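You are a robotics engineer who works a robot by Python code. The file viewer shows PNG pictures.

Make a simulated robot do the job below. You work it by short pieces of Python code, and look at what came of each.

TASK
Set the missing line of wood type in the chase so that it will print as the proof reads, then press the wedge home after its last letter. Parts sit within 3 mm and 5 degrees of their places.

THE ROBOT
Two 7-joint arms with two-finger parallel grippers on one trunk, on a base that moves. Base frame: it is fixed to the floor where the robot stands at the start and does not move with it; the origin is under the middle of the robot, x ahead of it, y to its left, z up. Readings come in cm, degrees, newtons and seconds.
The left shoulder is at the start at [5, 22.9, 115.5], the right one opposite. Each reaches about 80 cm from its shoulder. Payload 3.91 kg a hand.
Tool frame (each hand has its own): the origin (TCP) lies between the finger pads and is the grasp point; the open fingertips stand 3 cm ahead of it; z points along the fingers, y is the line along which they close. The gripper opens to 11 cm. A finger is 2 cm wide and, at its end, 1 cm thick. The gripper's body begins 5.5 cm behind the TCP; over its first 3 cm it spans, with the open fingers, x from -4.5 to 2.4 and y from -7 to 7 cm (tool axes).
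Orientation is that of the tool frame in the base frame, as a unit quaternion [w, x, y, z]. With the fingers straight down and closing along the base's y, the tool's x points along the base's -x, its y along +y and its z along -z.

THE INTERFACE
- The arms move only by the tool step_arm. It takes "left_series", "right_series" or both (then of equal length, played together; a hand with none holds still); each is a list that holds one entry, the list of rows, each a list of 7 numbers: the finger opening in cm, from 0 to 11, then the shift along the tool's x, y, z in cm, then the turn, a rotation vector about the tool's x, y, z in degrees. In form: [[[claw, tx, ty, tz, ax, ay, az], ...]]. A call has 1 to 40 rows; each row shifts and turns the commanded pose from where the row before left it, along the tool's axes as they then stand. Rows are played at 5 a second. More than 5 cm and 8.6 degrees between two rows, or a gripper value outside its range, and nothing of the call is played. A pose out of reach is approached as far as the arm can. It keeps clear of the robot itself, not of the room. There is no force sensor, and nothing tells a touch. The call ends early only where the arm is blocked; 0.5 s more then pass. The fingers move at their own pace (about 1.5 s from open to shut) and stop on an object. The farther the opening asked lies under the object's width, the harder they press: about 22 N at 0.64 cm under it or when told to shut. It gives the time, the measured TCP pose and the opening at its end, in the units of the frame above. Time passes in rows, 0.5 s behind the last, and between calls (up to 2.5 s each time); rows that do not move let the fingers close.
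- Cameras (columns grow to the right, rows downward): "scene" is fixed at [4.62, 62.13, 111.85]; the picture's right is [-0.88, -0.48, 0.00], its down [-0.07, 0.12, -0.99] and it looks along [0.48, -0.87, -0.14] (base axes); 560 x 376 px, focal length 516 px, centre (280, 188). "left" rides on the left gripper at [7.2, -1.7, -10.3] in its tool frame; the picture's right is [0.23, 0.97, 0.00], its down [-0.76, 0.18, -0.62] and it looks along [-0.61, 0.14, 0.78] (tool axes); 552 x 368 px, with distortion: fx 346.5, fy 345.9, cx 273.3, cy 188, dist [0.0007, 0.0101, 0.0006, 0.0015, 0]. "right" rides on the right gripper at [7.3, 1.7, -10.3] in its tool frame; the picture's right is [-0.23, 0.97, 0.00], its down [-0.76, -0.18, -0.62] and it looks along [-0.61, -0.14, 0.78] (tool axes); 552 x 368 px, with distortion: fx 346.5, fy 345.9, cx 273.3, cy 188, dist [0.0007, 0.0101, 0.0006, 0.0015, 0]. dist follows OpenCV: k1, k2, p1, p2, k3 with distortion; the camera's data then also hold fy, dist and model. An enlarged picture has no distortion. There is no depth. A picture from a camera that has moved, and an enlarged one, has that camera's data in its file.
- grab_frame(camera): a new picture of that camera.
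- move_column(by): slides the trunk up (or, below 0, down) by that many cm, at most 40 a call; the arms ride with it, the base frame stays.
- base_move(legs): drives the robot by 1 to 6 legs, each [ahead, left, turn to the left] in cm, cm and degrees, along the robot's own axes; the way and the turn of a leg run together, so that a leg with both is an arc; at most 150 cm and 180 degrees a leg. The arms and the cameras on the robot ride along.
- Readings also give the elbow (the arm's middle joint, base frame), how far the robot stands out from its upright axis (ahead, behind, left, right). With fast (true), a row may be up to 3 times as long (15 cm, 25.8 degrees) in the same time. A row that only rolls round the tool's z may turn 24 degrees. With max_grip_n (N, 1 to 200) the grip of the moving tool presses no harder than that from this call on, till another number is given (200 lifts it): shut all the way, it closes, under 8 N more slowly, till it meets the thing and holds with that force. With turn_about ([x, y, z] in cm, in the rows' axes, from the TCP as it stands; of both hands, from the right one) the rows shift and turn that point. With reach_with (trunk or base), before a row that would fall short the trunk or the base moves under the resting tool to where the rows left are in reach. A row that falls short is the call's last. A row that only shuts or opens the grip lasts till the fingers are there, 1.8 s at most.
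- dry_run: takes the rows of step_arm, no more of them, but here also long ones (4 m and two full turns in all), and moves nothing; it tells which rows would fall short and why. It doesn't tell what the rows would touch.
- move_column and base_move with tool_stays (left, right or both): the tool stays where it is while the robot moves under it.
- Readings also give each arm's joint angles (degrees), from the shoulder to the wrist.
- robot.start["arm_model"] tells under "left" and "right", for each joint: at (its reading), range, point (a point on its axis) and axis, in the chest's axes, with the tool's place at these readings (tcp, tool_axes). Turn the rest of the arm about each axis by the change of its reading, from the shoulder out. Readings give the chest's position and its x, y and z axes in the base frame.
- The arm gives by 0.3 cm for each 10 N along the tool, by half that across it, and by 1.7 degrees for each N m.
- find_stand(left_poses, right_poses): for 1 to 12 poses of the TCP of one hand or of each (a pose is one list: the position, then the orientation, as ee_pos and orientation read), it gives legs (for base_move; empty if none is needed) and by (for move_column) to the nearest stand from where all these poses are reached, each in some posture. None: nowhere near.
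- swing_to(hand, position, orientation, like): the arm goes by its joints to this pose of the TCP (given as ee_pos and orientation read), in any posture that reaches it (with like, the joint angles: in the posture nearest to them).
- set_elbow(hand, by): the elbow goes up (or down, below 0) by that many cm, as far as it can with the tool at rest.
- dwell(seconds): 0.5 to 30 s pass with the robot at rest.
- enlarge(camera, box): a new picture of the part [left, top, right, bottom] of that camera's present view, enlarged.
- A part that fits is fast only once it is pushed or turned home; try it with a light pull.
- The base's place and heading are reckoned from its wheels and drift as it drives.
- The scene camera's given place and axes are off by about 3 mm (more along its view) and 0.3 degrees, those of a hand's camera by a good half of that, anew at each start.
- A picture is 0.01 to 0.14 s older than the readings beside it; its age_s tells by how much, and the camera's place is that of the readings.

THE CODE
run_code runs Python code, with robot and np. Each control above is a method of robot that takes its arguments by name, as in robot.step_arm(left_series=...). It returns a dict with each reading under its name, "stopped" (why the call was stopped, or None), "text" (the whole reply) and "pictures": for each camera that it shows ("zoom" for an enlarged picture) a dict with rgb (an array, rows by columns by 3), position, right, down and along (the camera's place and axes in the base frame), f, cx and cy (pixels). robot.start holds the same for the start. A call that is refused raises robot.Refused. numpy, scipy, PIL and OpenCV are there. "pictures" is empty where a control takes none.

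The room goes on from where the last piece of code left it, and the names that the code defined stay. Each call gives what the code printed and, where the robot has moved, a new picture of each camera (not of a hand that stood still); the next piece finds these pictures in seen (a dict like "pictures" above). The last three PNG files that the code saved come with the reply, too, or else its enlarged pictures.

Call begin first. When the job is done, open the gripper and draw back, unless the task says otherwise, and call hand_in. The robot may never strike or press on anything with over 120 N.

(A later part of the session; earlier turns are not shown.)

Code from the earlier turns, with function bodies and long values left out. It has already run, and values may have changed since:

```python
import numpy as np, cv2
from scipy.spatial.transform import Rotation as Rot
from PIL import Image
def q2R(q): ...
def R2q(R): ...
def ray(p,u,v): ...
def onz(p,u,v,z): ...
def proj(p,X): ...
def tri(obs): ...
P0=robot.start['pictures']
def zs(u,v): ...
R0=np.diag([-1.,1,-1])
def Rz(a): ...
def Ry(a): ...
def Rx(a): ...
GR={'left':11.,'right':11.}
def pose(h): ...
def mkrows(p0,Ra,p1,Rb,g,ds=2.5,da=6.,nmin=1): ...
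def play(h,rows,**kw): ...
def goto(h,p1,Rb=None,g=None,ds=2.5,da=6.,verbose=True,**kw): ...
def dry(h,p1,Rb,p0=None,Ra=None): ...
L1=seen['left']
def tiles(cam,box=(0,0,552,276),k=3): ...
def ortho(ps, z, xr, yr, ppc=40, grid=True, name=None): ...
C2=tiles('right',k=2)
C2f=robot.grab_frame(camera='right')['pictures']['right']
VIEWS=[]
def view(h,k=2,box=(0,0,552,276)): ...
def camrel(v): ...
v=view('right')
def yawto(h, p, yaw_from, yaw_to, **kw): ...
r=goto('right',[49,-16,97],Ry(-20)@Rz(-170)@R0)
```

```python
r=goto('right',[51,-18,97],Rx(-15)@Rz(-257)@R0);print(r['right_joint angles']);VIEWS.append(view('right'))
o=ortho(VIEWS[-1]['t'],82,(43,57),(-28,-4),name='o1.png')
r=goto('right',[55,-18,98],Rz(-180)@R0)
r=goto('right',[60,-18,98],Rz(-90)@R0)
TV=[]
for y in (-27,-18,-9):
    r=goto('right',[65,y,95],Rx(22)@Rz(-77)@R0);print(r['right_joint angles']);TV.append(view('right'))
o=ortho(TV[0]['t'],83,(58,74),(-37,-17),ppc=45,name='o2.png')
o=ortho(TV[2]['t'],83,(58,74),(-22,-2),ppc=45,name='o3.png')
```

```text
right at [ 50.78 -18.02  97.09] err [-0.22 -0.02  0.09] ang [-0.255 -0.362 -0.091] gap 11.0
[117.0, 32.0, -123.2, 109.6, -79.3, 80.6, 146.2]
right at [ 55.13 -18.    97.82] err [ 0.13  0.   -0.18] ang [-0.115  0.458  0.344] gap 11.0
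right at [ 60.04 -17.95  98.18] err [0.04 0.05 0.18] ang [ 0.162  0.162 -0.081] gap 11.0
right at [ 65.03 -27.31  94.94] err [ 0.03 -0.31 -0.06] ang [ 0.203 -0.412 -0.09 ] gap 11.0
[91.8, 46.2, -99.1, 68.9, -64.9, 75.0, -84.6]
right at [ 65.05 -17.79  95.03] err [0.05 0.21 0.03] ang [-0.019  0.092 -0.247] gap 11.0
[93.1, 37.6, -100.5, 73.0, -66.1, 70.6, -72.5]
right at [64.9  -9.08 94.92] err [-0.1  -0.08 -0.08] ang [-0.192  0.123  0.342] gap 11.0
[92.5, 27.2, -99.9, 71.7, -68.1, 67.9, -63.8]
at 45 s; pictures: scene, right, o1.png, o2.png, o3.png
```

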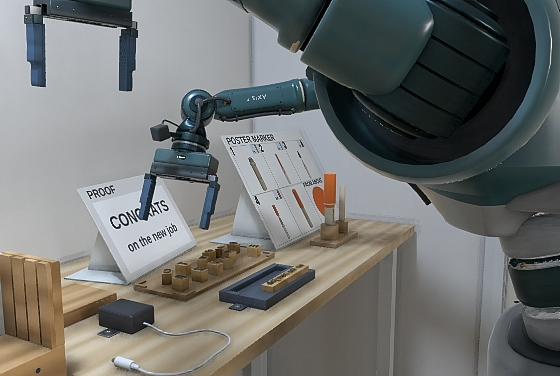

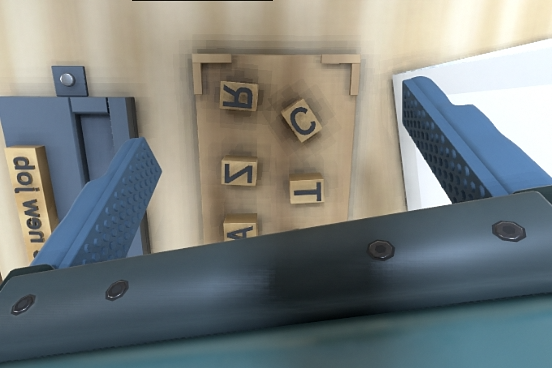

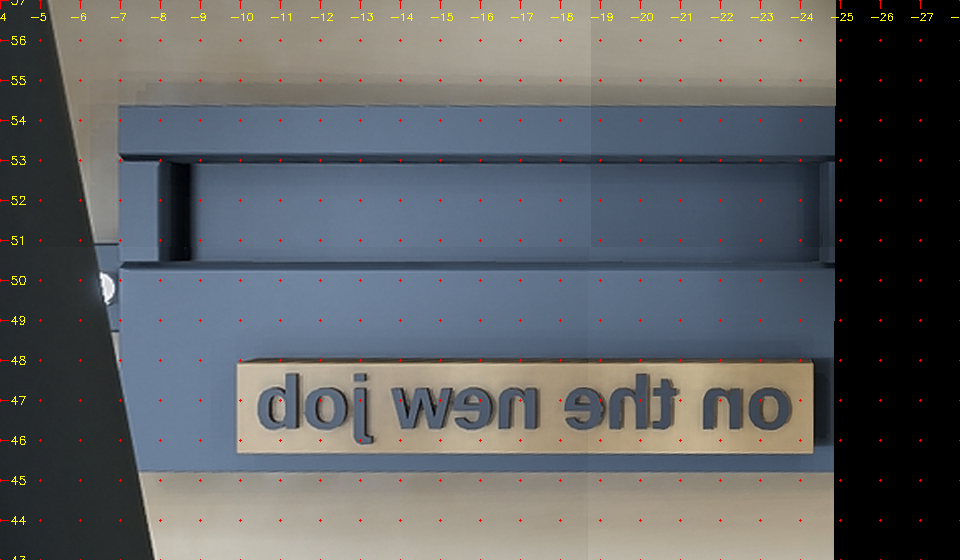

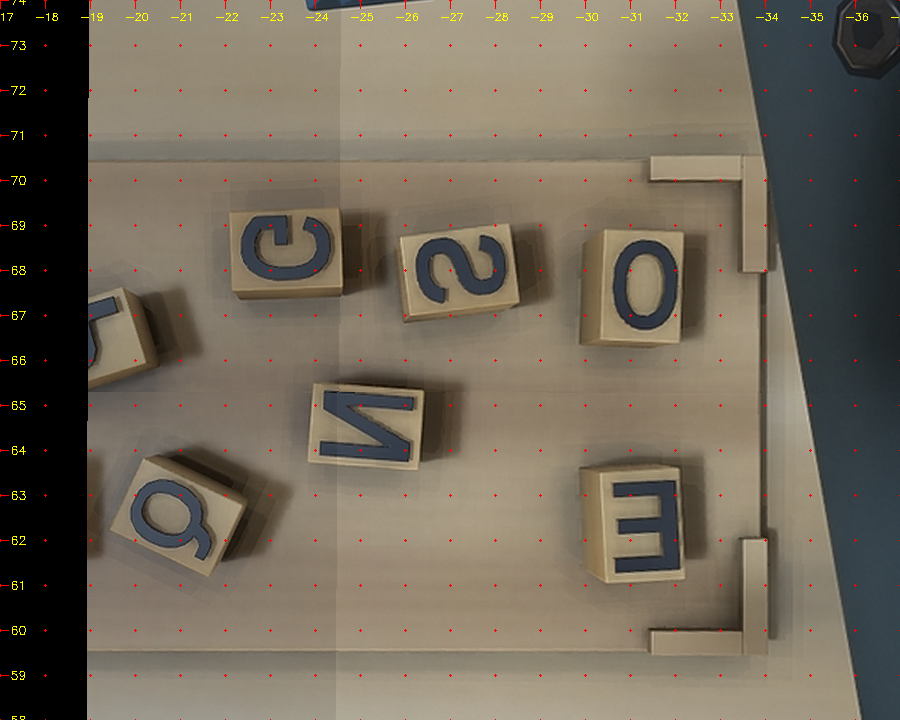

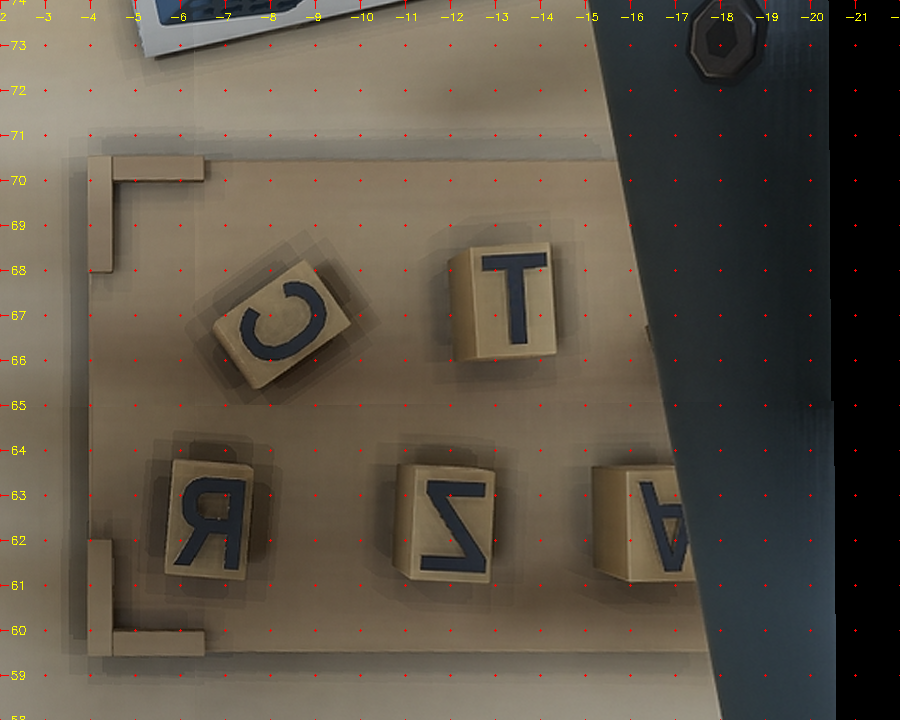

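```python
from scipy import ndimage as ndi
from scipy.optimize import least_squares
def blobs(ps,z,xr,yr,ppc=50,amin=0.1,amax=2.5):
    o=ortho(ps,z,xr,yr,ppc,grid=False).astype(np.float32)
    valid=o.sum(2)>0
    rb=(o[...,0]-o[...,2])/(o[...,0]+o[...,2]+1)
    rb=cv2.GaussianBlur(rb,(0,0),1)
    lum=cv2.GaussianBlur(o[...,0],(0,0),0.8)
    m=(rb<0.07)&valid
    lab,n=ndi.label(m|~valid);out=[]
    for i,sl in enumerate(ndi.find_objects(lab),1):
        mm=lab==i;a=mm.sum()/ppc**2
        if a<amin or a>amax or (mm&~valid).any() or sl[0].start==0 or sl[1].start==0 or sl[0].stop==m.shape[0] or sl[1].stop==m.shape[1]: continue
        d=ndi.binary_dilation(mm,iterations=4);ring=d&~ndi.binary_dilation(mm,iterations=2)
        hi=np.median(lum[ring]);lo=np.percentile(lum[mm],50)
        w=np.clip((hi-lum)/(hi-lo),0,1)*ndi.binary_dilation(mm,iterations=2)
        w=(w>0.5)*1.0
        if w.sum()<5: continue
        cy,cx=ndi.center_of_mass(w)
        out.append((xr[1]-(cy+.5)/ppc,yr[1]-(cx+.5)/ppc,w.sum()/ppc**2))
    return np.array(out),o
ALL=VIEWS+TV
BL=[]
for i,v in enumerate(ALL):
    b,o=blobs(v['t'],83.05,(44,72),(-34,-4));BL.append(b)
    print(i,len(b));print(np.round(b[np.lexsort((b[:,1],b[:,0]>55))],2).tolist())
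```

```text
0 17
[[46.66, -23.15, 0.59], [46.7, -22.03, 0.57], [46.78, -20.64, 0.39], [46.79, -19.81, 0.7], [46.68, -18.73, 0.62], [46.71, -17.13, 0.62], [46.68, -16.07, 0.63], [46.7, -14.83, 0.95], [46.47, -13.36, 0.42], [46.67, -12.53, 0.65], [46.76, -11.45, 0.83], [62.37, -20.73, 1.34], [55.89, -15.07, 0.23], [55.99, -14.21, 0.24], [67.46, -13.43, 1.11], [62.15, -12.09, 1.45], [58.04, -9.4, 0.13]]
1 13
[[46.76, -20.71, 0.39], [46.78, -19.88, 0.69], [46.68, -18.79, 0.6], [46.71, -17.18, 0.58], [46.68, -16.11, 0.6], [46.7, -14.87, 0.89], [46.47, -13.4, 0.39], [46.68, -12.57, 0.63], [46.76, -11.48, 0.8], [62.32, -16.94, 1.33], [66.68, -8.41, 1.25], [69.31, -7.3, 0.15], [62.41, -6.8, 1.75]]
2 15
[[46.02, -28.72, 0.41], [45.99, -27.3, 0.96], [46.72, -23.39, 0.59], [46.76, -22.27, 0.58], [46.83, -20.87, 0.38], [46.84, -20.06, 0.69], [46.73, -18.96, 0.59], [46.75, -17.36, 0.62], [46.73, -16.31, 0.62], [46.75, -15.06, 0.97], [46.52, -13.59, 0.44], [54.29, -13.43, 0.09], [46.72, -12.76, 0.67], [46.82, -11.67, 0.85], [55.8, -14.69, 0.22]]
3 13
[[46.65, -23.25, 0.55], [46.69, -22.12, 0.5], [46.76, -20.73, 0.31], [46.77, -19.89, 0.62], [46.66, -18.81, 0.55], [46.7, -17.19, 0.53], [46.68, -16.11, 0.61], [46.7, -14.88, 0.82], [46.47, -13.39, 0.37], [46.69, -12.55, 0.6], [46.79, -11.46, 0.76], [66.42, -18.61, 1.57], [62.22, -12.19, 1.43]]
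4 12
[[50.49, -33.27, 0.12], [50.51, -32.18, 0.14], [46.84, -23.13, 0.61], [46.88, -22.0, 0.58], [46.94, -20.62, 0.39], [46.96, -19.79, 0.68], [46.84, -18.7, 0.61], [46.88, -17.1, 0.6], [46.85, -14.78, 0.89], [46.62, -13.32, 0.42], [46.83, -12.47, 0.64], [46.92, -11.4, 0.79]]
5 17
[[46.86, -23.12, 0.55], [46.9, -22.0, 0.54], [46.97, -20.61, 0.36], [46.99, -19.78, 0.65], [46.87, -18.68, 0.57], [46.92, -17.09, 0.54], [46.89, -16.01, 0.63], [46.9, -14.8, 0.97], [46.67, -13.32, 0.43], [46.87, -12.48, 0.67], [46.96, -11.4, 0.87], [55.36, -30.73, 0.13], [56.31, -19.5, 0.11], [56.16, -19.02, 0.09], [56.2, -18.02, 0.1], [56.59, -17.9, 0.1], [55.83, -8.0, 0.72]]
6 20
[[46.94, -23.2, 0.63], [46.97, -22.09, 0.65], [47.05, -20.7, 0.42], [47.06, -19.88, 0.78], [46.95, -18.78, 0.72], [46.97, -17.17, 0.69], [46.96, -15.37, 1.89], [46.85, -13.39, 0.59], [46.94, -12.54, 0.77], [47.03, -11.46, 0.92], [68.73, -23.3, 1.51], [62.7, -20.8, 1.39], [66.75, -18.54, 1.64], [62.59, -16.91, 1.41], [58.22, -14.91, 1.07], [69.66, -14.6, 0.23], [67.85, -13.45, 1.13], [56.9, -10.23, 0.21], [69.67, -9.92, 0.61], [57.95, -9.71, 0.89]]
7 9
[[62.31, -31.48, 1.83], [67.67, -31.34, 1.48], [68.05, -27.23, 1.58], [64.53, -25.16, 1.92], [68.48, -23.33, 1.58], [62.49, -20.84, 1.47], [59.41, -20.39, 0.16], [61.65, -20.37, 0.34], [63.43, -19.94, 0.7]]
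8 16
[[46.61, -23.28, 0.62], [46.64, -22.16, 0.59], [46.72, -20.75, 0.4], [46.74, -19.93, 0.71], [46.61, -18.82, 0.6], [46.65, -17.22, 0.61], [46.61, -16.14, 0.58], [68.44, -23.32, 1.49], [62.42, -20.83, 1.38], [56.66, -18.64, 0.14], [66.45, -18.56, 1.63], [62.32, -16.94, 1.42], [55.5, -16.39, 0.13], [59.11, -13.72, 0.12], [67.56, -13.49, 1.13], [62.2, -12.13, 1.51]]
9 11
[[46.73, -17.15, 0.56], [46.7, -16.09, 0.57], [46.73, -14.85, 0.87], [46.48, -13.38, 0.38], [46.7, -12.54, 0.62], [46.78, -11.44, 0.77], [56.58, -17.22, 0.1], [67.61, -13.44, 1.13], [62.27, -12.11, 1.45], [66.75, -8.36, 1.24], [62.47, -6.76, 1.76]]
at 45 s; pictures: none, as the robot has not moved
```

```python
ref=np.array([[46.76,y] for y in (-23.22,-22.1,-20.7,-19.88,-18.78,-17.18,-16.1,-14.87,-12.56,-11.47)]+[[62.5,-20.8],[67.6,-13.45],[62.25,-12.12],[62.4,-16.93],[66.72,-8.38],[62.44,-6.78],[66.5,-18.57],[68.5,-23.32]])
obs=[]
for i,(v,b) in enumerate(zip(ALL,BL)):
    for j,rf in enumerate(ref):
        d=np.linalg.norm(b[:,:2]-rf,axis=1);k=d.argmin()
        if d[k]<0.4 and b[k,2]>0.28:
            f=v['f'];Rc=np.c_[f['right'],f['down'],f['along']]
            dc=Rc.T@(np.array([b[k,0],b[k,1],83.05])-f['position'])
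            obs.append((i,j,dc[:2]/dc[2]))
print(len(obs))
def res(x):
    dt=x[:3];dR=Rot.from_rotvec(np.radians(x[3:6])).as_matrix();zz=x[6:8];pts=x[8:].reshape(-1,2);out=[]
    for i,j,m in obs:
        f=ALL[i]['f'];Rc=np.c_[f['right'],f['down'],f['along']]
        X=np.r_[pts[j],zz[0] if j<10 else zz[1]]
        dc=(Rc@dR).T@(X-(f['position']+Rc@dt))
        out+=list((dc[:2]/dc[2]-m)*dc[2]/0.02)
    return np.r_[out,dt/0.2,x[3:6]/0.2]
x0=np.r_[np.zeros(6),83.05,83.05,ref.ravel()]
sol=least_squares(res,x0,loss='soft_l1')
print(sol.x[:8],np.std(sol.fun[:-6])*0.02)
print(np.sqrt(np.diag(np.linalg.inv(sol.jac.T@sol.jac)))[:8])
rr=sol.fun[:-6].reshape(-1,2)*0.02
for i in range(len(ALL)): print(i,rr[[o[0]==i for o in obs]].mean(0), camrel(ALL[i])[0])
print(sol.x[8:].reshape(-1,2))
```

```text
102
[ 0.066  0.098 -0.144 -0.01   0.112  0.193 83.196 83.174] 0.032311507332013774
[0.027 0.051 0.032 0.099 0.055 0.036 0.025 0.042]
0 [0.005 0.03 ] [  7.343   1.623 -10.297]
1 [ 0.004 -0.026] [  7.4     1.668 -10.384]
2 [0.006 0.016] [  7.337   1.711 -10.373]
3 [ 0.006 -0.018] [  7.329   1.66  -10.482]
4 [-0.019  0.019] [  7.336   1.718 -10.395]
5 [-0.011  0.012] [  7.231   1.746 -10.41 ]
6 [ 0.005 -0.092] [  7.185   1.523 -10.394]
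7 [-0.073 -0.019] [  7.38    1.729 -10.289]
8 [ 0.014 -0.015] [  7.395   1.601 -10.383]
9 [-0.019  0.042] [  7.438   1.658 -10.35 ]
[[ 46.767 -23.251]
 [ 46.812 -22.128]
 [ 46.883 -20.737]
 [ 46.9   -19.912]
 [ 46.79  -18.818]
 [ 46.829 -17.211]
 [ 46.8   -16.137]
 [ 46.828 -14.902]
 [ 46.811 -12.585]
 [ 46.903 -11.504]
 [ 62.546 -20.862]
 [ 67.698 -13.526]
 [ 62.353 -12.18 ]
 [ 62.449 -16.988]
 [ 66.874  -8.477]
 [ 62.59   -6.854]
 [ 66.584 -18.622]
 [ 68.562 -23.38 ]]
at 45 s; pictures: none, as the robot has not moved
```

```python
tm=np.mean([camrel(v)[0] for v in ALL],0);Rm=Rot.from_matrix([camrel(v)[1] for v in ALL]).mean().as_matrix()
print(tm,np.std([camrel(v)[0] for v in ALL],0),np.std([np.degrees(Rot.from_matrix(Rm.T@camrel(v)[1]).as_rotvec()) for v in ALL],0))
def campose(v,w):
    f=v['f'];Rc=Rot.from_matrix(np.c_[f['right'],f['down'],f['along']]).as_matrix();pc=np.array(f['position'])
    R2=v['R']@Rm;p2=v['p']+v['R']@tm
    return pc*(1-w)+p2*w, Rc@Rot.from_rotvec(w*Rot.from_matrix(Rc.T@R2).as_rotvec()).as_matrix()
for w in (0,0.25,0.5,0.75,1):
    CP=[campose(v,w) for v in ALL]
    def res(x):
        dt=x[:3];dR=Rot.from_rotvec(np.radians(x[3:6])).as_matrix();zz=x[6:8];pts=x[8:].reshape(-1,2);out=[]
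        for i,j,m in obs:
            pc,Rc=CP[i]
            X=np.r_[pts[j],zz[0] if j<10 else zz[1]]
            dc=(Rc@dR).T@(X-(pc+Rc@dt))
            out+=list((dc[:2]/dc[2]-m)*dc[2]/0.04)
        return np.r_[out,dt/0.1,x[3:6]/0.1]
    s=least_squares(res,x0)
    print(w,s.x[:8],np.std(s.fun[:-6])*0.04)
```

```text
[  7.337   1.664 -10.376] [0.073 0.064 0.053] [0.094 0.078 0.09 ]
0 [ 0.068  0.057 -0.137 -0.052  0.116  0.128 83.181 83.177] 0.030208924280328793
0.25 [ 0.08   0.071 -0.139 -0.041  0.091  0.124 83.168 83.152] 0.025387674477128547
0.5 [ 0.093  0.086 -0.142 -0.03   0.066  0.12  83.154 83.127] 0.02729398300538052
0.75 [ 0.106  0.1   -0.144 -0.018  0.041  0.116 83.141 83.103] 0.0348412051084407
1 [ 0.12   0.114 -0.147 -0.007  0.015  0.112 83.128 83.079] 0.04529259943510066
at 45 s; pictures: none, as the robot has not moved
```

```python
W=0.35
CP=[campose(v,W) for v in ALL]
s=least_squares(res,x0);CAL={'right':dict(tm=tm,Rm=Rm,dt=s.x[:3],dR=Rot.from_rotvec(np.radians(s.x[3:6])).as_matrix())}
print(s.x[:8])
def fixv(v):
    c=CAL[v['h']];f=v['f']
    Rc=Rot.from_matrix(np.c_[f['right'],f['down'],f['along']]).as_matrix();pc=np.array(f['position'])
    R2=v['R']@c['Rm'];p2=v['p']+v['R']@c['tm']
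    pc=pc*(1-W)+p2*W;Rc=Rc@Rot.from_rotvec(W*Rot.from_matrix(Rc.T@R2).as_rotvec()).as_matrix()
    v['Rf']=Rc@c['Rm'].T;v['pf']=pc-v['Rf']@c['tm']
    pc=pc+Rc@c['dt'];Rc=Rc@c['dR']
    def fx(p):
        q=dict(p);q.update(position=pc,right=Rc[:,0],down=Rc[:,1],along=Rc[:,2]);return q
    v['F']=fx(f);v['T']=[fx(t) for t in v['t']]
    return v
for v in ALL: fixv(v)
def draw(p,pts,name,lines=None,scale=1):
    im=np.ascontiguousarray(p['rgb']).copy()
    if scale!=1: im=cv2.resize(im,None,fx=scale,fy=scale,interpolation=cv2.INTER_CUBIC)
    uv=proj(p,pts)*scale
    for a in uv: cv2.circle(im,(int(round(a[0]-.5)),int(round(a[1]-.5))),2,(255,0,0),-1)
    for i,j in (lines or []): cv2.line(im,tuple(np.round(uv[i]-.5).astype(int)),tuple(np.round(uv[j]-.5).astype(int)),(255,255,0),1)
    Image.fromarray(im).save(name)
v=view('right',k=4,box=(70,110,208,202));v['t'].append(robot.enlarge(camera='right',box=[370,60,508,152])['pictures']['zoom']);fixv(v)
for n,sg in ((0,-1),(1,1)):
    pts=[v['pf']+v['Rf']@np.array([x,sg*y,z]) for x,y,z in [(1,5.5,3),(-1,5.5,3),(-1,6.5,3),(1,6.5,3),(1,5.5,0),(-1,5.5,0)]]
    draw(v['T'][n],pts,f'f{n}.png',[(0,1),(1,2),(2,3),(3,0),(0,4),(1,5)],scale=1.5)
o=ortho(ALL[2]['T'],82,(43,57),(-28,-4),name='o1.png')
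```

```text
[ 0.085  0.077 -0.14  -0.037  0.081  0.122 83.162 83.142]
at 45 s; pictures: f0.png, f1.png, o1.png
```

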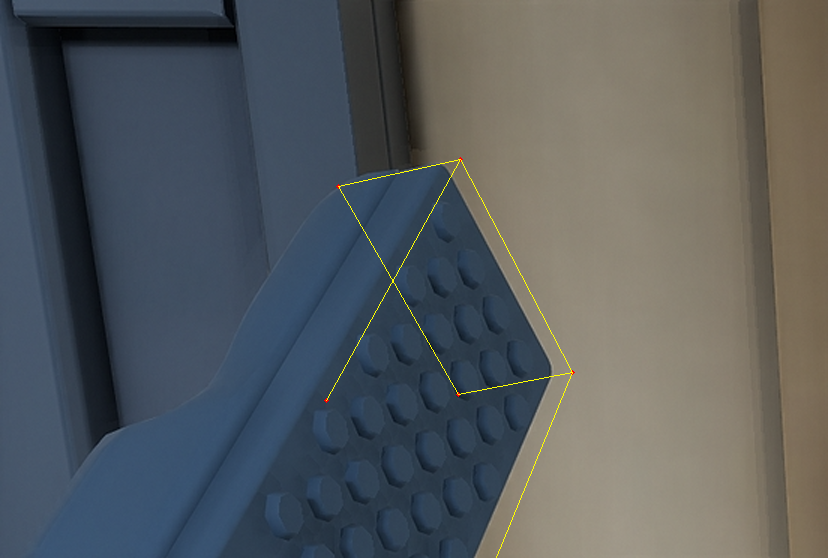

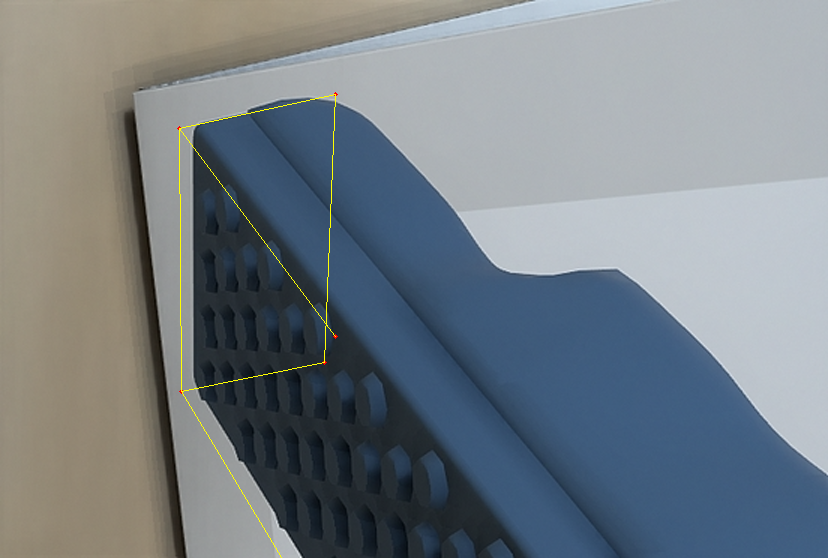

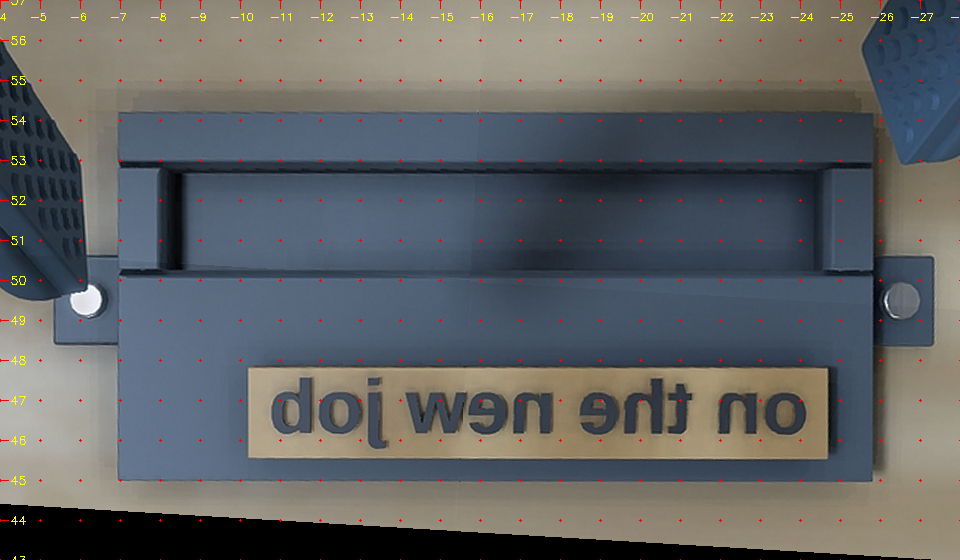

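```python
def edges(v,z,axis,rng,across,ppc=100,thr=1.0):
    if axis=='y': o=ortho(v['T'],z,across,rng,ppc,grid=False).astype(float);pr=o.mean(0);val=(o.sum(2)>0).all(0)
    else: o=ortho(v['T'],z,rng,across,ppc,grid=False).astype(float);pr=o.mean(1);val=(o.sum(2)>0).all(1)
    l=ndi.gaussian_filter1d(pr.mean(1),1.5,order=1)
    out=[]
    for i in range(5,len(l)-5):
        if abs(l[i])>thr and abs(l[i])>=abs(l[i-1]) and abs(l[i])>abs(l[i+1]) and val[i-5:i+6].all(): out.append((round(rng[1]-(i+.5)/ppc,2),round(l[i],1)))
    return out
for i,v in enumerate(VIEWS):
    print(i,'cam',v['F']['position'])
    print('  rail ',edges(v,82,'y',(-7.6,-6.3),(53.2,53.9)),edges(v,82,'y',(-26.3,-25.1),(53.2,53.9)))
    print('  slotL',edges(v,82,'y',(-9.3,-7.4),(50.8,52.3),thr=.5))
    print('  slotR',edges(v,82,'y',(-25.2,-23.4),(50.8,52.3),thr=.4))
    print('  x    ',edges(v,82,'x',(49.6,54.8),(-15,-11),thr=.5),edges(v,82,'x',(44.5,45.3),(-10,-8)))
```

```text
0 cam [ 51.949 -13.854 108.643]
  rail  [] [(-25.42, np.float64(-3.6))]
  slotL [(-8.29, np.float64(-2.1)), (-8.41, np.float64(0.6)), (-8.51, np.float64(4.8)), (-8.59, np.float64(4.2))]
  slotR [(-23.7, np.float64(-0.5)), (-23.81, np.float64(-0.5)), (-24.06, np.float64(-0.5)), (-24.2, np.float64(-4.2)), (-24.26, np.float64(0.6)), (-24.36, np.float64(0.9)), (-24.47, np.float64(4.6)), (-24.72, np.float64(3.7)), (-24.79, np.float64(-3.2)), (-24.88, np.float64(0.4))]
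  x     [(54.72, np.float64(-2.6)), (54.29, np.float64(0.9)), (54.23, np.float64(-5.2)), (54.18, np.float64(4.2)), (54.13, np.float64(-0.7)), (52.98, np.float64(-4.8)), (52.88, np.float64(-1.2)), (52.82, np.float64(3.9)), (52.33, np.float64(3.5)), (50.83, np.float64(-0.8)), (50.5, np.float64(-0.9)), (50.36, np.float64(-4.3)), (50.29, np.float64(2.8)), (50.19, np.float64(1.8)), (50.09, np.float64(6.0)), (50.03, np.float64(-0.9))] []
1 cam [ 51.129  -9.573 108.535]
  rail  [(-6.47, np.float64(-2.5)), (-6.87, np.float64(1.3)), (-6.92, np.float64(-3.9)), (-6.96, np.float64(2.4))] []
  slotL [(-7.83, np.float64(0.6)), (-7.9, np.float64(-5.1)), (-7.96, np.float64(-4.7)), (-8.07, np.float64(-0.6)), (-8.12, np.float64(1.3)), (-8.17, np.float64(-7.6)), (-8.23, np.float64(0.8)), (-8.36, np.float64(2.8)), (-8.46, np.float64(4.1)), (-8.61, np.float64(1.4))]
  slotR []
  x     [(54.73, np.float64(-2.3)), (54.29, np.float64(1.4)), (54.23, np.float64(-6.8)), (54.17, np.float64(2.8)), (52.98, np.float64(-6.3)), (52.9, np.float64(0.8)), (52.83, np.float64(-2.9)), (52.77, np.float64(5.1)), (52.71, np.float64(-0.6)), (52.27, np.float64(0.9)), (52.07, np.float64(0.5)), (51.28, np.float64(-2.3)), (50.82, np.float64(-1.2)), (50.47, np.float64(-0.6)), (50.31, np.float64(-1.3)), (50.27, np.float64(1.2)), (50.17, np.float64(1.6)), (50.08, np.float64(3.9))] [(45.07, np.float64(-1.2)), (45.02, np.float64(6.3))]
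2 cam [ 48.546 -15.51  109.536]
  rail  [(-6.93, np.float64(-4.6)), (-7.0, np.float64(1.3))] [(-25.84, np.float64(-1.3)), (-25.96, np.float64(2.1)), (-26.14, np.float64(1.2))]
  slotL [(-7.86, np.float64(1.1)), (-7.93, np.float64(-7.7)), (-8.02, np.float64(-3.4)), (-8.19, np.float64(-2.6)), (-8.29, np.float64(-1.4)), (-8.37, np.float64(-0.9)), (-8.44, np.float64(0.5)), (-8.55, np.float64(4.1)), (-8.68, np.float64(3.9))]
  slotR [(-23.93, np.float64(-0.4)), (-24.17, np.float64(-0.5)), (-24.34, np.float64(-1.9)), (-24.47, np.float64(1.1)), (-24.57, np.float64(3.0)), (-24.79, np.float64(2.8)), (-24.86, np.float64(-1.6))]
  x     [(54.72, np.float64(-1.4)), (54.27, np.float64(0.6)), (54.2, np.float64(-4.6)), (54.14, np.float64(2.4)), (53.06, np.float64(0.6)), (52.95, np.float64(-5.6)), (52.77, np.float64(-3.8)), (52.66, np.float64(10.5)), (52.59, np.float64(-1.5)), (52.54, np.float64(0.6)), (52.18, np.float64(0.6)), (50.24, np.float64(-4.5)), (50.13, np.float64(1.0)), (50.04, np.float64(5.9)), (49.98, np.float64(-0.9))] [(45.02, np.float64(-3.2)), (44.96, np.float64(6.1))]
3 cam [ 53.331  -4.479 102.53 ]
  rail  [] [(-25.4, np.float64(1.1)), (-25.49, np.float64(-1.9))]
  slotL [(-8.2, np.float64(4.2)), (-8.42, np.float64(0.7))]
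  slotR [(-23.67, np.float64(-0.5)), (-24.2, np.float64(0.7)), (-24.33, np.float64(1.6)), (-24.64, np.float64(-0.7)), (-24.74, np.float64(1.7))]
  x     [(54.72, np.float64(-1.7)), (54.6, np.float64(-1.4)), (54.42, np.float64(-0.8)), (54.34, np.float64(-3.3)), (54.23, np.float64(2.0)), (53.02, np.float64(-5.0)), (52.77, np.float64(0.5)), (52.55, np.float64(0.9)), (50.96, np.float64(-0.6)), (50.73, np.float64(-0.5)), (50.58, np.float64(-1.2)), (50.47, np.float64(-3.5)), (50.41, np.float64(2.4)), (50.35, np.float64(2.8)), (50.22, np.float64(1.8)), (50.13, np.float64(2.9))] [(45.14, np.float64(-1.8)), (45.09, np.float64(10.9)), (45.03, np.float64(-1.7)), (44.86, np.float64(1.7))]
4 cam [ 61.408 -16.678 106.581]
  rail  [(-6.59, np.float64(-1.0)), (-6.88, np.float64(1.4)), (-6.93, np.float64(-6.3)), (-7.0, np.float64(2.1))] [(-25.8, np.float64(-2.2)), (-25.92, np.float64(1.5)), (-26.18, np.float64(2.3))]
  slotL [(-7.85, np.float64(0.8)), (-7.92, np.float64(-5.4)), (-8.01, np.float64(-2.9)), (-8.17, np.float64(-2.2)), (-8.29, np.float64(-1.0)), (-8.44, np.float64(-1.7)), (-8.51, np.float64(0.5)), (-8.64, np.float64(2.9)), (-8.75, np.float64(3.5))]
  slotR [(-23.8, np.float64(-0.4)), (-23.91, np.float64(-0.4)), (-24.2, np.float64(-0.5)), (-24.31, np.float64(-2.6)), (-24.38, np.float64(0.8)), (-24.45, np.float64(0.7)), (-24.54, np.float64(2.8)), (-24.76, np.float64(2.0)), (-24.84, np.float64(-0.9))]
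  x     [(54.72, np.float64(2.0)), (54.62, np.float64(-1.3)), (54.58, np.float64(3.1)), (54.4, np.float64(0.5)), (54.36, np.float64(-1.0)), (54.3, np.float64(8.2)), (54.24, np.float64(-1.1)), (53.17, np.float64(-1.4)), (53.08, np.float64(-7.1)), (53.02, np.float64(5.4)), (50.91, np.float64(-1.2)), (50.85, np.float64(1.2)), (50.79, np.float64(-10.9)), (50.72, np.float64(2.0)), (50.59, np.float64(1.1)), (50.48, np.float64(4.1)), (50.29, np.float64(1.2)), (50.19, np.float64(4.6)), (50.12, np.float64(-1.0))] [(45.2, np.float64(-2.1)), (45.11, np.float64(8.7)), (45.02, np.float64(-1.3))]
5 cam [ 52.511 -16.423 109.525]
  rail  [(-6.92, np.float64(-4.6)), (-6.97, np.float64(2.4))] [(-25.74, np.float64(1.2)), (-25.8, np.float64(-10.2)), (-25.86, np.float64(3.7)), (-26.15, np.float64(3.8)), (-26.24, np.float64(3.0))]
  slotL [(-7.83, np.float64(1.2)), (-7.9, np.float64(-8.3)), (-7.99, np.float64(-3.0)), (-8.16, np.float64(-2.2)), (-8.27, np.float64(-1.2)), (-8.38, np.float64(-1.7)), (-8.45, np.float64(0.8)), (-8.59, np.float64(4.1)), (-8.7, np.float64(3.8))]
  slotR [(-23.73, np.float64(-0.4)), (-23.85, np.float64(-0.5)), (-23.92, np.float64(-0.5)), (-24.06, np.float64(-0.4)), (-24.21, np.float64(-0.6)), (-24.33, np.float64(-3.4)), (-24.4, np.float64(1.0)), (-24.45, np.float64(0.7)), (-24.54, np.float64(3.7)), (-24.76, np.float64(3.7)), (-24.83, np.float64(-3.0))]
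  x     [(54.73, np.float64(-1.8)), (54.39, np.float64(-0.7)), (54.29, np.float64(-4.2)), (54.23, np.float64(5.1)), (54.18, np.float64(-0.8)), (53.09, np.float64(-3.2)), (53.03, np.float64(-5.9)), (52.93, np.float64(-1.3)), (52.88, np.float64(6.6)), (52.81, np.float64(-0.8)), (52.39, np.float64(0.7)), (52.2, np.float64(0.5)), (51.23, np.float64(-1.1)), (51.11, np.float64(-1.3)), (50.52, np.float64(-0.9)), (50.47, np.float64(0.8)), (50.41, np.float64(-7.0)), (50.34, np.float64(3.5)), (50.22, np.float64(1.6)), (50.12, np.float64(5.8)), (50.06, np.float64(-1.0))] [(45.11, np.float64(-1.3)), (45.05, np.float64(5.1))]
6 cam [ 50.707 -22.417 109.219]
  rail  [(-6.79, np.float64(1.5)), (-6.85, np.float64(-3.6)), (-6.95, np.float64(1.0))] []
  slotL [(-7.75, np.float64(1.2)), (-7.86, np.float64(-8.0)), (-8.12, np.float64(-1.2)), (-8.2, np.float64(-2.3)), (-8.32, np.float64(-1.0)), (-8.54, np.float64(0.7)), (-8.7, np.float64(4.3)), (-8.83, np.float64(3.5)), (-8.93, np.float64(1.9))]
  slotR [(-23.93, np.float64(-0.9)), (-24.11, np.float64(-1.4)), (-24.24, np.float64(-0.5)), (-24.33, np.float64(-0.5)), (-24.46, np.float64(-0.9)), (-24.51, np.float64(3.0)), (-24.6, np.float64(0.4)), (-24.76, np.float64(1.8)), (-24.82, np.float64(-0.9))]
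  x     [(54.29, np.float64(0.9)), (54.23, np.float64(-4.4)), (54.17, np.float64(4.7)), (54.11, np.float64(-0.8)), (53.09, np.float64(1.1)), (53.02, np.float64(-6.8)), (52.89, np.float64(0.9)), (52.82, np.float64(-4.1)), (52.75, np.float64(11.6)), (52.68, np.float64(-2.0)), (52.21, np.float64(0.6)), (50.66, np.float64(-0.9)), (50.42, np.float64(-1.1)), (50.35, np.float64(0.6)), (50.28, np.float64(-9.5)), (50.23, np.float64(1.5)), (50.16, np.float64(1.1)), (50.07, np.float64(10.2)), (49.99, np.float64(-1.8))] [(45.05, np.float64(-2.8)), (44.98, np.float64(5.9))]
at 45 s; pictures: none, as the robot has not moved
```

```python
def sample(ps,Pt,blur=0.8):
    val=np.full((len(Pt),3),np.nan)
    for p in ps:
        if 'g' not in p: p['g']=cv2.GaussianBlur(p['rgb'].astype(np.float32),(0,0),blur)
        uv=proj(p,Pt)-0.5;h,w=p['rgb'].shape[:2]
        m=(uv[:,0]>=0)&(uv[:,0]<=w-1)&(uv[:,1]>=0)&(uv[:,1]<=h-1)
        if m.any(): val[m]=np.stack([ndi.map_coordinates(p['g'][...,c],[uv[m,1],uv[m,0]],order=1) for c in range(3)],1)
    return val
def rect(c,yaw,l,w,z):
    a=np.radians(yaw);u=np.array([np.cos(a),np.sin(a),0]);t=np.array([-np.sin(a),np.cos(a),0]);c=np.array([c[0],c[1],z])
    return np.array([c+u*l/2+t*w/2,c+u*l/2-t*w/2,c-u*l/2-t*w/2,c-u*l/2+t*w/2])
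def rect_score(vs,c,yaw,l,w,z,eps=0.025):
    q=rect(c,yaw,l,w,z);s=np.linspace(.1,.9,17)[:,None];A=[];B=[]
    for i in range(4):
        a,b=q[i],q[(i+1)%4];n=np.cross(b-a,[0,0,1]);n/=np.linalg.norm(n)
        P=a+(b-a)*s;A.append(P+n*eps);B.append(P-n*eps)
    A=np.vstack(A);B=np.vstack(B);tot=0
    for v in vs:
        val=sample(v['T'],np.vstack([A,B]));d=np.nan_to_num(val[:len(A)]-val[len(A):]).sum(1).reshape(4,-1).mean(1)
        tot+=np.sqrt(np.abs(d)+1).sum()
    return tot
from scipy.optimize import minimize
def fitrect(vs,c,yaw,l=2.4,w=1.8,z=83.0,free=False,span=0.12):
    best=None
    f=lambda x:-rect_score(vs,x[:2],x[2]*20,*( (x[3],x[4],z) if free else (l,w,z)))
    cand=[(f([c[0]+dx,c[1]+dy,(yaw+da)/20,l,w]),[c[0]+dx,c[1]+dy,(yaw+da)/20]) for dx in np.arange(-span,span+.01,.06) for dy in np.arange(-span,span+.01,.06) for da in (-2.5,0,2.5)]
    cand.sort(key=lambda a:a[0])
    for _,x in cand[:3]:
        x=np.array(x+([l,w] if free else []))
        s=minimize(f,x,method='Nelder-Mead',options=dict(initial_simplex=np.vstack([x,x+np.eye(len(x))*0.03]),xatol=.003,fatol=.01))
        if best is None or s.fun<best.fun: best=s
    x=best.x.copy();x[2]*=20
    return x,-best.fun
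def patch(v,c,yaw=None,l=2.4,w=1.8,z=83.0,half=2.0,ppc=70,label=''):
    o=ortho(v['T'],z,(c[0]-half,c[0]+half+1e-6),(c[1]-half,c[1]+half+1e-6),ppc,grid=False).copy()
    if yaw is not None:
        q=rect(c,yaw,l,w,z)
        for a in q: cv2.circle(o,(int(round((c[1]+half-a[1])*ppc-.5)),int(round((c[0]+half-a[0])*ppc-.5))),2,(255,0,0),-1)
        a=np.radians(yaw);e=np.array([c[0]+np.cos(a)*1.6,c[1]+np.sin(a)*1.6])
        cv2.circle(o,(int((c[1]+half-e[1])*ppc),int((c[0]+half-e[0])*ppc)),4,(0,255,0),-1)
    cv2.putText(o,label,(4,14),0,.5,(255,255,0),1)
    return o
# yaw = direction of the letter's top (0 = +x, the way it must stand in the chase)
LET=dict(C=[66.9,-8.35,-57,[9]],O=[67.75,-31.4,0,[7]],N=[64.6,-25.2,88,[7,8]],G=[68.55,-23.4,-88,[7,8]],R=[62.55,-6.75,-3,[9]],A=[62.5,-16.98,180,[8]],T=[67.4,-13.5,3,[8,9]],S=[68.1,-27.3,97,[7]])
ims=[];FIT={}
for k,(x,y,a,vi) in LET.items():
    vs=[ALL[i] for i in vi]
    f,s_=fitrect(vs,(x,y),a,free=True);FIT[k]=f;print(k,f,round(s_,1))
    ims.append(patch(vs[0],f[:2],f[2],f[3],f[4],label=k))
Image.fromarray(np.vstack([np.hstack(ims[:4]),np.hstack(ims[4:])])).save('p.png')
```

```text
C [ 66.857  -8.258 -54.939   2.386   1.801] 33.9
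O [ 67.765 -31.402  -2.217   2.485   1.79 ] 38.7
N [ 64.632 -25.131  85.98    2.36    1.796] 60.4
G [ 68.585 -23.412 -87.377   2.495   1.77 ] 59.9
R [62.677 -6.754 -4.745  2.356  1.819] 34.5
A [ 62.561 -16.955 181.095   2.378   1.79 ] 32.6
T [ 67.346 -13.553   3.312   2.285   1.793] 79.8
S [ 68.146 -27.362  97.265   2.407   1.784] 33.6
at 45 s; pictures: p.png
```

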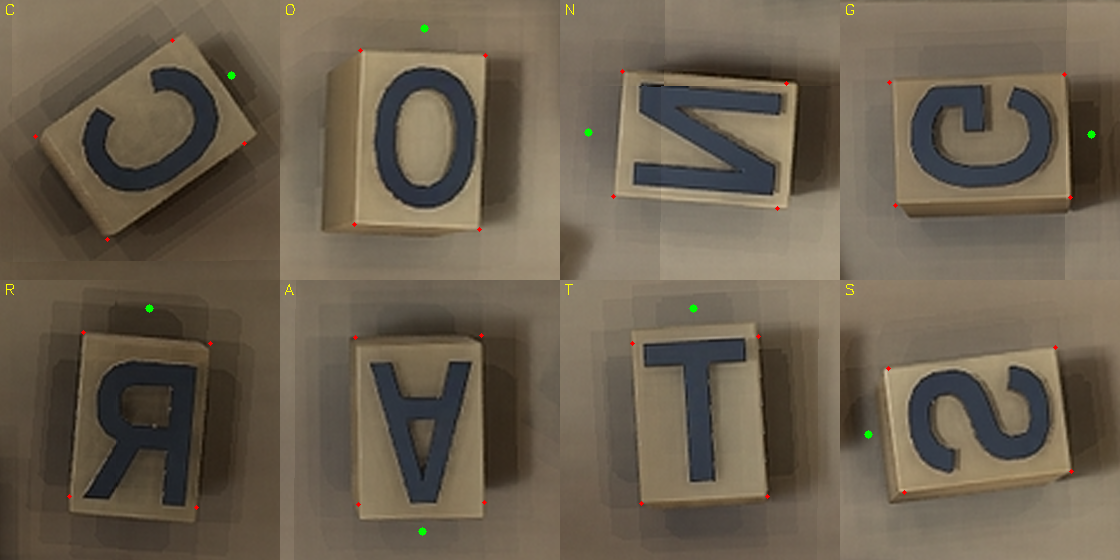

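```python
print('card top-left',tri([(P0['scene'],77,191),(L1,138,210)]))
def quick(h):
    f=robot.grab_frame(camera=h)
    v=dict(f=f['pictures'][h],t=[],p=np.array(f[h+'_ee_pos'],float) if h+'_ee_pos' in f else pose(h)[0],R=q2R(f[h+'_orientation']) if h+'_orientation' in f else pose(h)[1],h=h)
    return fixv(v)
def fine(h,p1,Rb,g=None,it=3,tol=0.05,atol=0.3,ds=1.0,verbose=True,**kw):
    p1=np.array(p1,float)
    if g is not None: GR[h]=g
    for i in range(it+1):
        v=quick(h);e=v['pf']-p1;ea=np.degrees(Rot.from_matrix(v['Rf']@Rb.T).as_rotvec())
        if (np.abs(e).max()<tol and np.abs(ea).max()<atol) or i==it: break
        r=play(h,mkrows(v['pf'],v['Rf'],p1,Rb,GR[h],ds,4),**kw)
        if r['stopped']: break
    if verbose: print('fine',i,v['pf'],'err',e,'ang',ea)
    return v
def look(h,X,half=46,extra=()):
    v=quick(h)
    for Xi in [X]+list(extra):
        u,w=proj(v['F'],Xi)[0];u=np.clip(u,half*1.5,552-half*1.5);w=np.clip(w,half,368-half)
        v['t'].append(robot.enlarge(camera=h,box=[int(u-half*1.5),int(w-half),int(u-half*1.5)+int(3*half),int(w-half)+2*half])['pictures']['zoom'])
    return fixv(v)
c=FIT['C'];psi=c[2]-90
r=goto('right',[c[0],c[1],92],Rz(psi)@R0,g=4.2)
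v=fine('right',[c[0],c[1],88],Rz(psi)@R0)
v=look('right',[c[0],c[1],82.5])
f,s_=fitrect([v],c[:2],c[2],free=True);print(f,s_)
f,s_=fitrect([v],c[:2],c[2]);print(f,s_)
def boxpts(c,yaw,l=2.4,w=1.8,z=83.0,hh=2.2): return np.vstack([rect(c,yaw,l,w,z),rect(c,yaw,l,w,z-hh)])
draw(v['T'][0],boxpts(f[:2],f[2]),'p.png',scale=1.5)
```

```text
card top-left (array([83.834, -3.122, 97.551]), [0.03, 0.03])
right at [66.82 -8.18 91.94] err [-0.037  0.078 -0.06 ] ang [ 0.144 -0.075 -0.257] gap 4.17
fine 2 [66.902 -8.234 87.994] err [ 0.045  0.024 -0.006] ang [-0.102 -0.089  0.109]
[ 66.904  -8.346 -55.374   2.362   1.81 ] 27.946856031391302
[ 66.91   -8.363 -55.272] 27.23142481733029
at 50 s; pictures: scene, right, p.png
```

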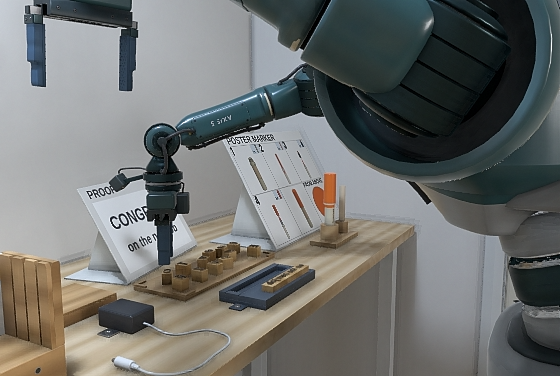

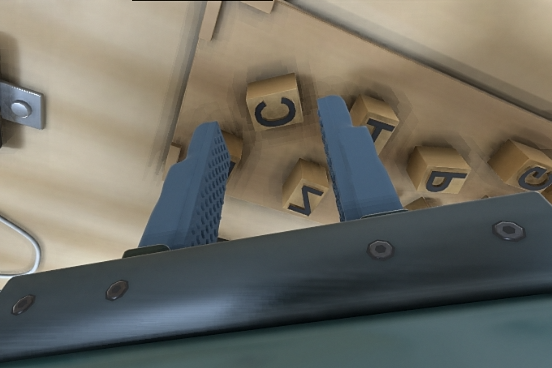

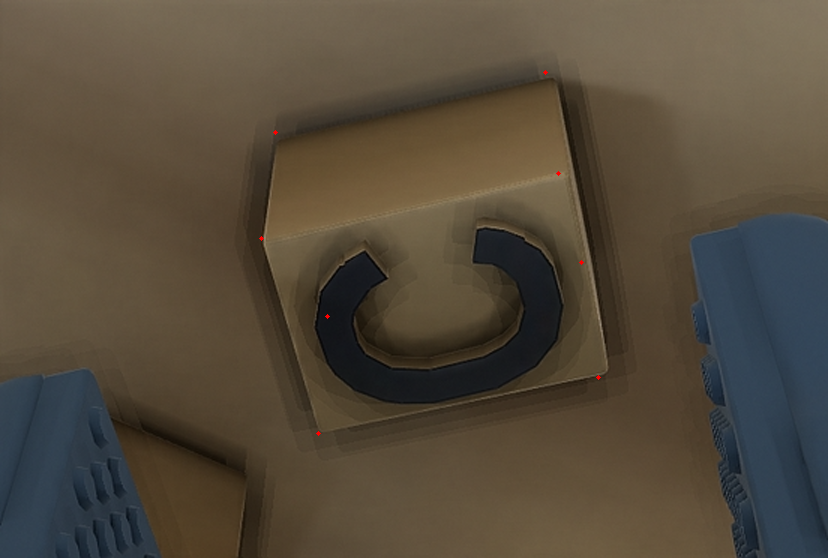

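```python
vC1=v
psi=f[2]-90
v=fine('right',[66.92,-8.38,85.22],Rz(psi)@R0,g=3.6)
v=look('right',[c[0],c[1],82.5],half=60)
f2,s_=fitrect([v],f[:2],f[2],free=True);print(f2,s_)
draw(v['T'][0],boxpts(f[:2],f[2]),'p.png',scale=1.5)
u,w=proj(P0['scene'],[66.9,-8.4,84])[0]
zs_=robot.enlarge(camera='scene',box=[int(u-45),int(w-30),int(u+45),int(w+30)])['pictures']['zoom']
Image.fromarray(zs_['rgb']).save('s.png')
```

```text
fine 3 [66.879 -8.376 85.263] err [-0.041  0.004  0.043] ang [-0.15  -0.04  -0.074]
[ 67.062  -8.486 -55.418   2.385   1.744] 30.31412005959443
at 52 s; pictures: scene, right, p.png, s.png
```

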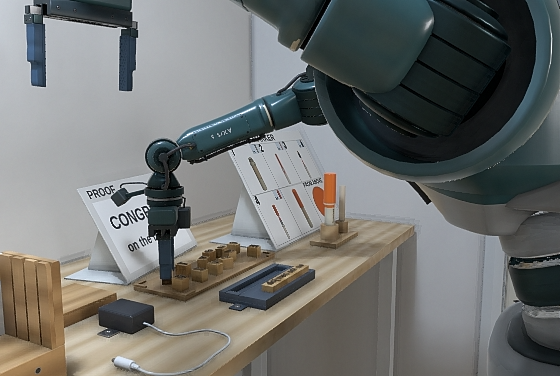

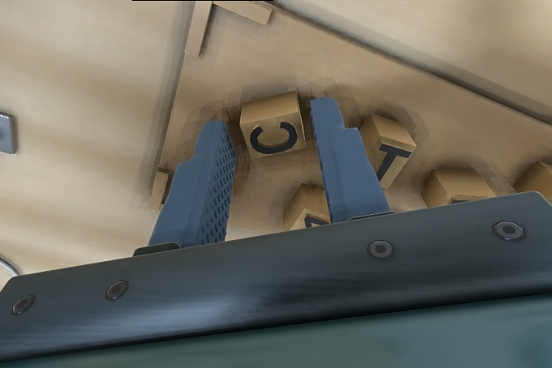

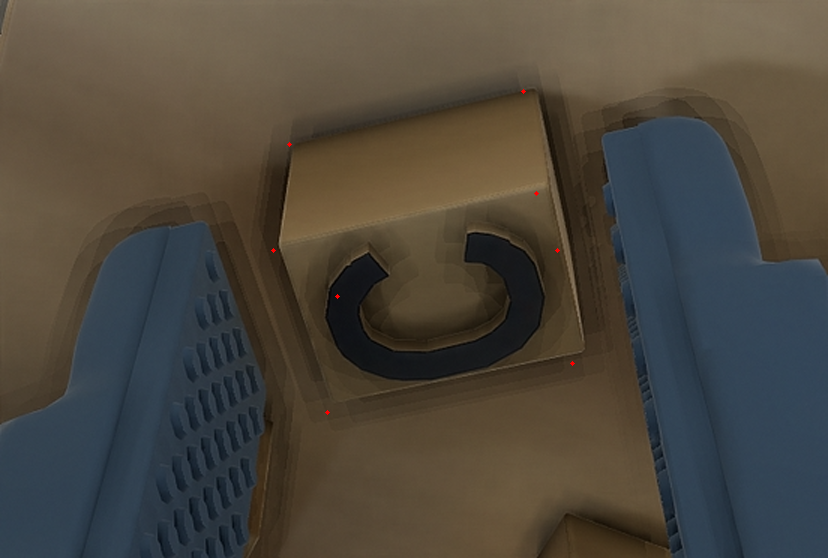

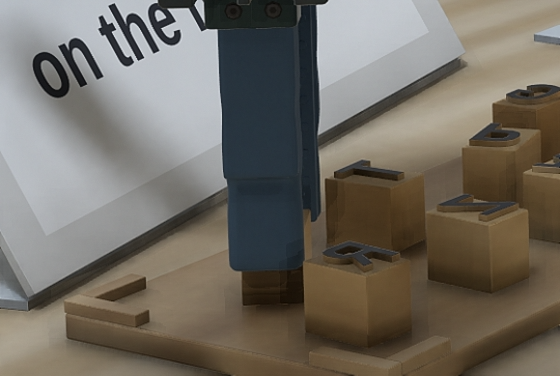

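```python
def grip(h,g,n=1,**kw):
    GR[h]=g
    r=play(h,[[g,0,0,0,0,0,0]]*n,**kw);print('gap',r[h+'_finger_gap']);return r
def rel(h,d,ds=1.0,**kw):
    p,R=pose(h);return play(h,mkrows(p,R,p+np.array(d,float),R,GR[h],ds),**kw)
r=grip('right',0.,n=3,max_grip_n=15)
r=rel('right',[0,0,4])
print(r['right_finger_gap'])
def toolview(v):
    # camera expressed in a tool-fixed frame: x = tool y (letter's top), y = tool x, z up, TCP at origin
    M=np.array([[0,1,0],[1,0,0],[0,0,-1.]])@v['Rf'].T
    def fx(p):
        q=dict(p);q.update(position=M@(p['position']-v['pf']),right=M@p['right'],down=M@p['down'],along=M@p['along']);return q
    return dict(T=[fx(t) for t in v['T']],F=fx(v['F']))
def inhand(h='right',name='p.png'):
    v=quick(h);v=look(h,v['pf']+v['Rf']@np.array([0,0,2.9]),half=50);tv=toolview(v)
    return tv
tv=inhand()
f,s_=fitrect([tv],(0,0),0,z=-2.25,free=True);print(f,s_)
draw(tv['T'][0],boxpts(f[:2],f[2],f[3],f[4],z=-2.25),'p.png',scale=1.5)
```

```text
gap 2.43
2.43
[-0.042  0.115 -0.337  2.41   1.707] 35.71973589302603
at 55 s; pictures: scene, right, p.png
```

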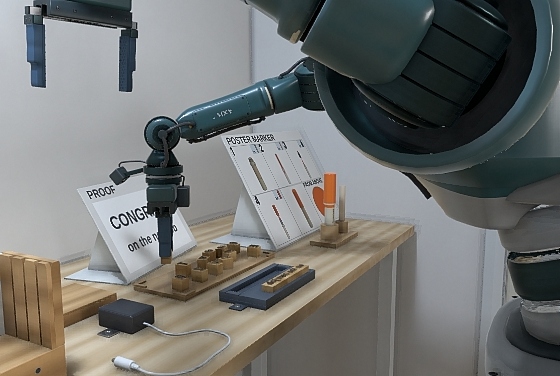

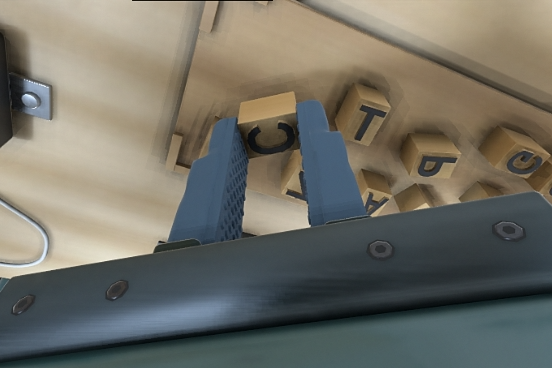

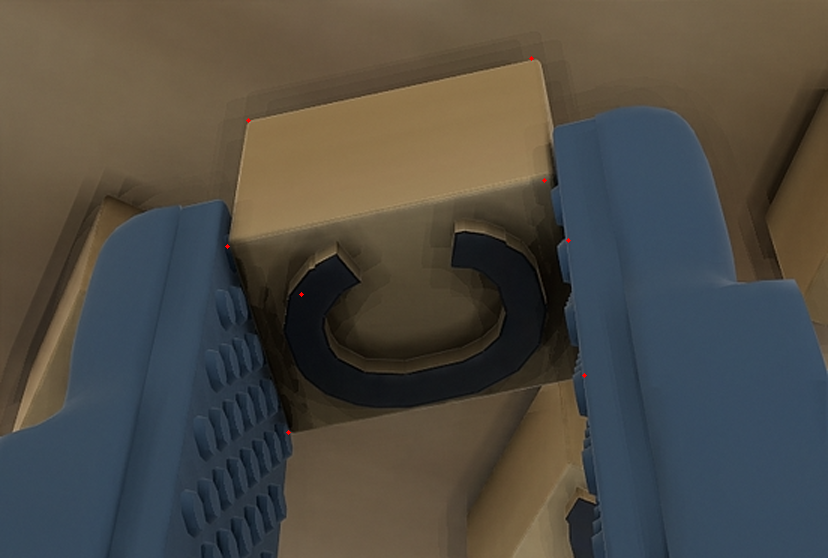

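```python
RP=Rz(-90)@R0
XS=51.55
r=goto('right',[60,-16,91],Rz(-110)@R0)
r=goto('right',[XS,-23.4,88.5],RP)
v=fine('right',[XS,-23.4,87.0],RP,it=1)
def slotview(h='right'):
    v=quick(h)
    v['t']=[robot.enlarge(camera=h,box=[160,0,400,160])['pictures']['zoom']]
    return fixv(v)
v=slotview()
y=v['pf'][1]
o=ortho(v['T'],82,(48.5,54.5),(y-3,y+5),ppc=100,name='o1.png')
print(v['pf'],edges(v,82,'x',(49.6,54.8),(y+1.8,y+3.2),thr=.8))
draw(v['T'][0],np.array([[50.09,-24.75,82],[53.0,-24.75,82],[53,y+3,82],[50.09,y+3,82]]),'p.png',lines=[(1,2),(0,3)],scale=1.5)
```

```text
right at [ 59.88 -15.87  91.01] err [-0.12  0.13  0.01] ang [-0.16   0.028  0.209] gap 2.43
right at [ 51.62 -23.5   88.46] err [ 0.07 -0.1  -0.04] ang [ 0.162 -0.162 -0.   ] gap 2.43
fine 1 [ 51.488 -23.446  87.029] err [-0.062 -0.046  0.029] ang [ 0.147 -0.116 -0.188]
[ 51.488 -23.446  87.029] [(54.6, np.float64(-1.7)), (54.53, np.float64(-1.6)), (54.46, np.float64(-1.7)), (54.35, np.float64(-1.0)), (54.3, np.float64(-2.3)), (54.25, np.float64(-5.3)), (54.22, np.float64(2.2)), (53.02, np.float64(-6.4)), (52.88, np.float64(0.8)), (50.55, np.float64(-1.4)), (50.5, np.float64(-3.8)), (50.45, np.float64(2.3)), (50.36, np.float64(2.6)), (50.23, np.float64(1.5)), (50.13, np.float64(2.8))]
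at 59 s; pictures: scene, right, o1.png, p.png
```

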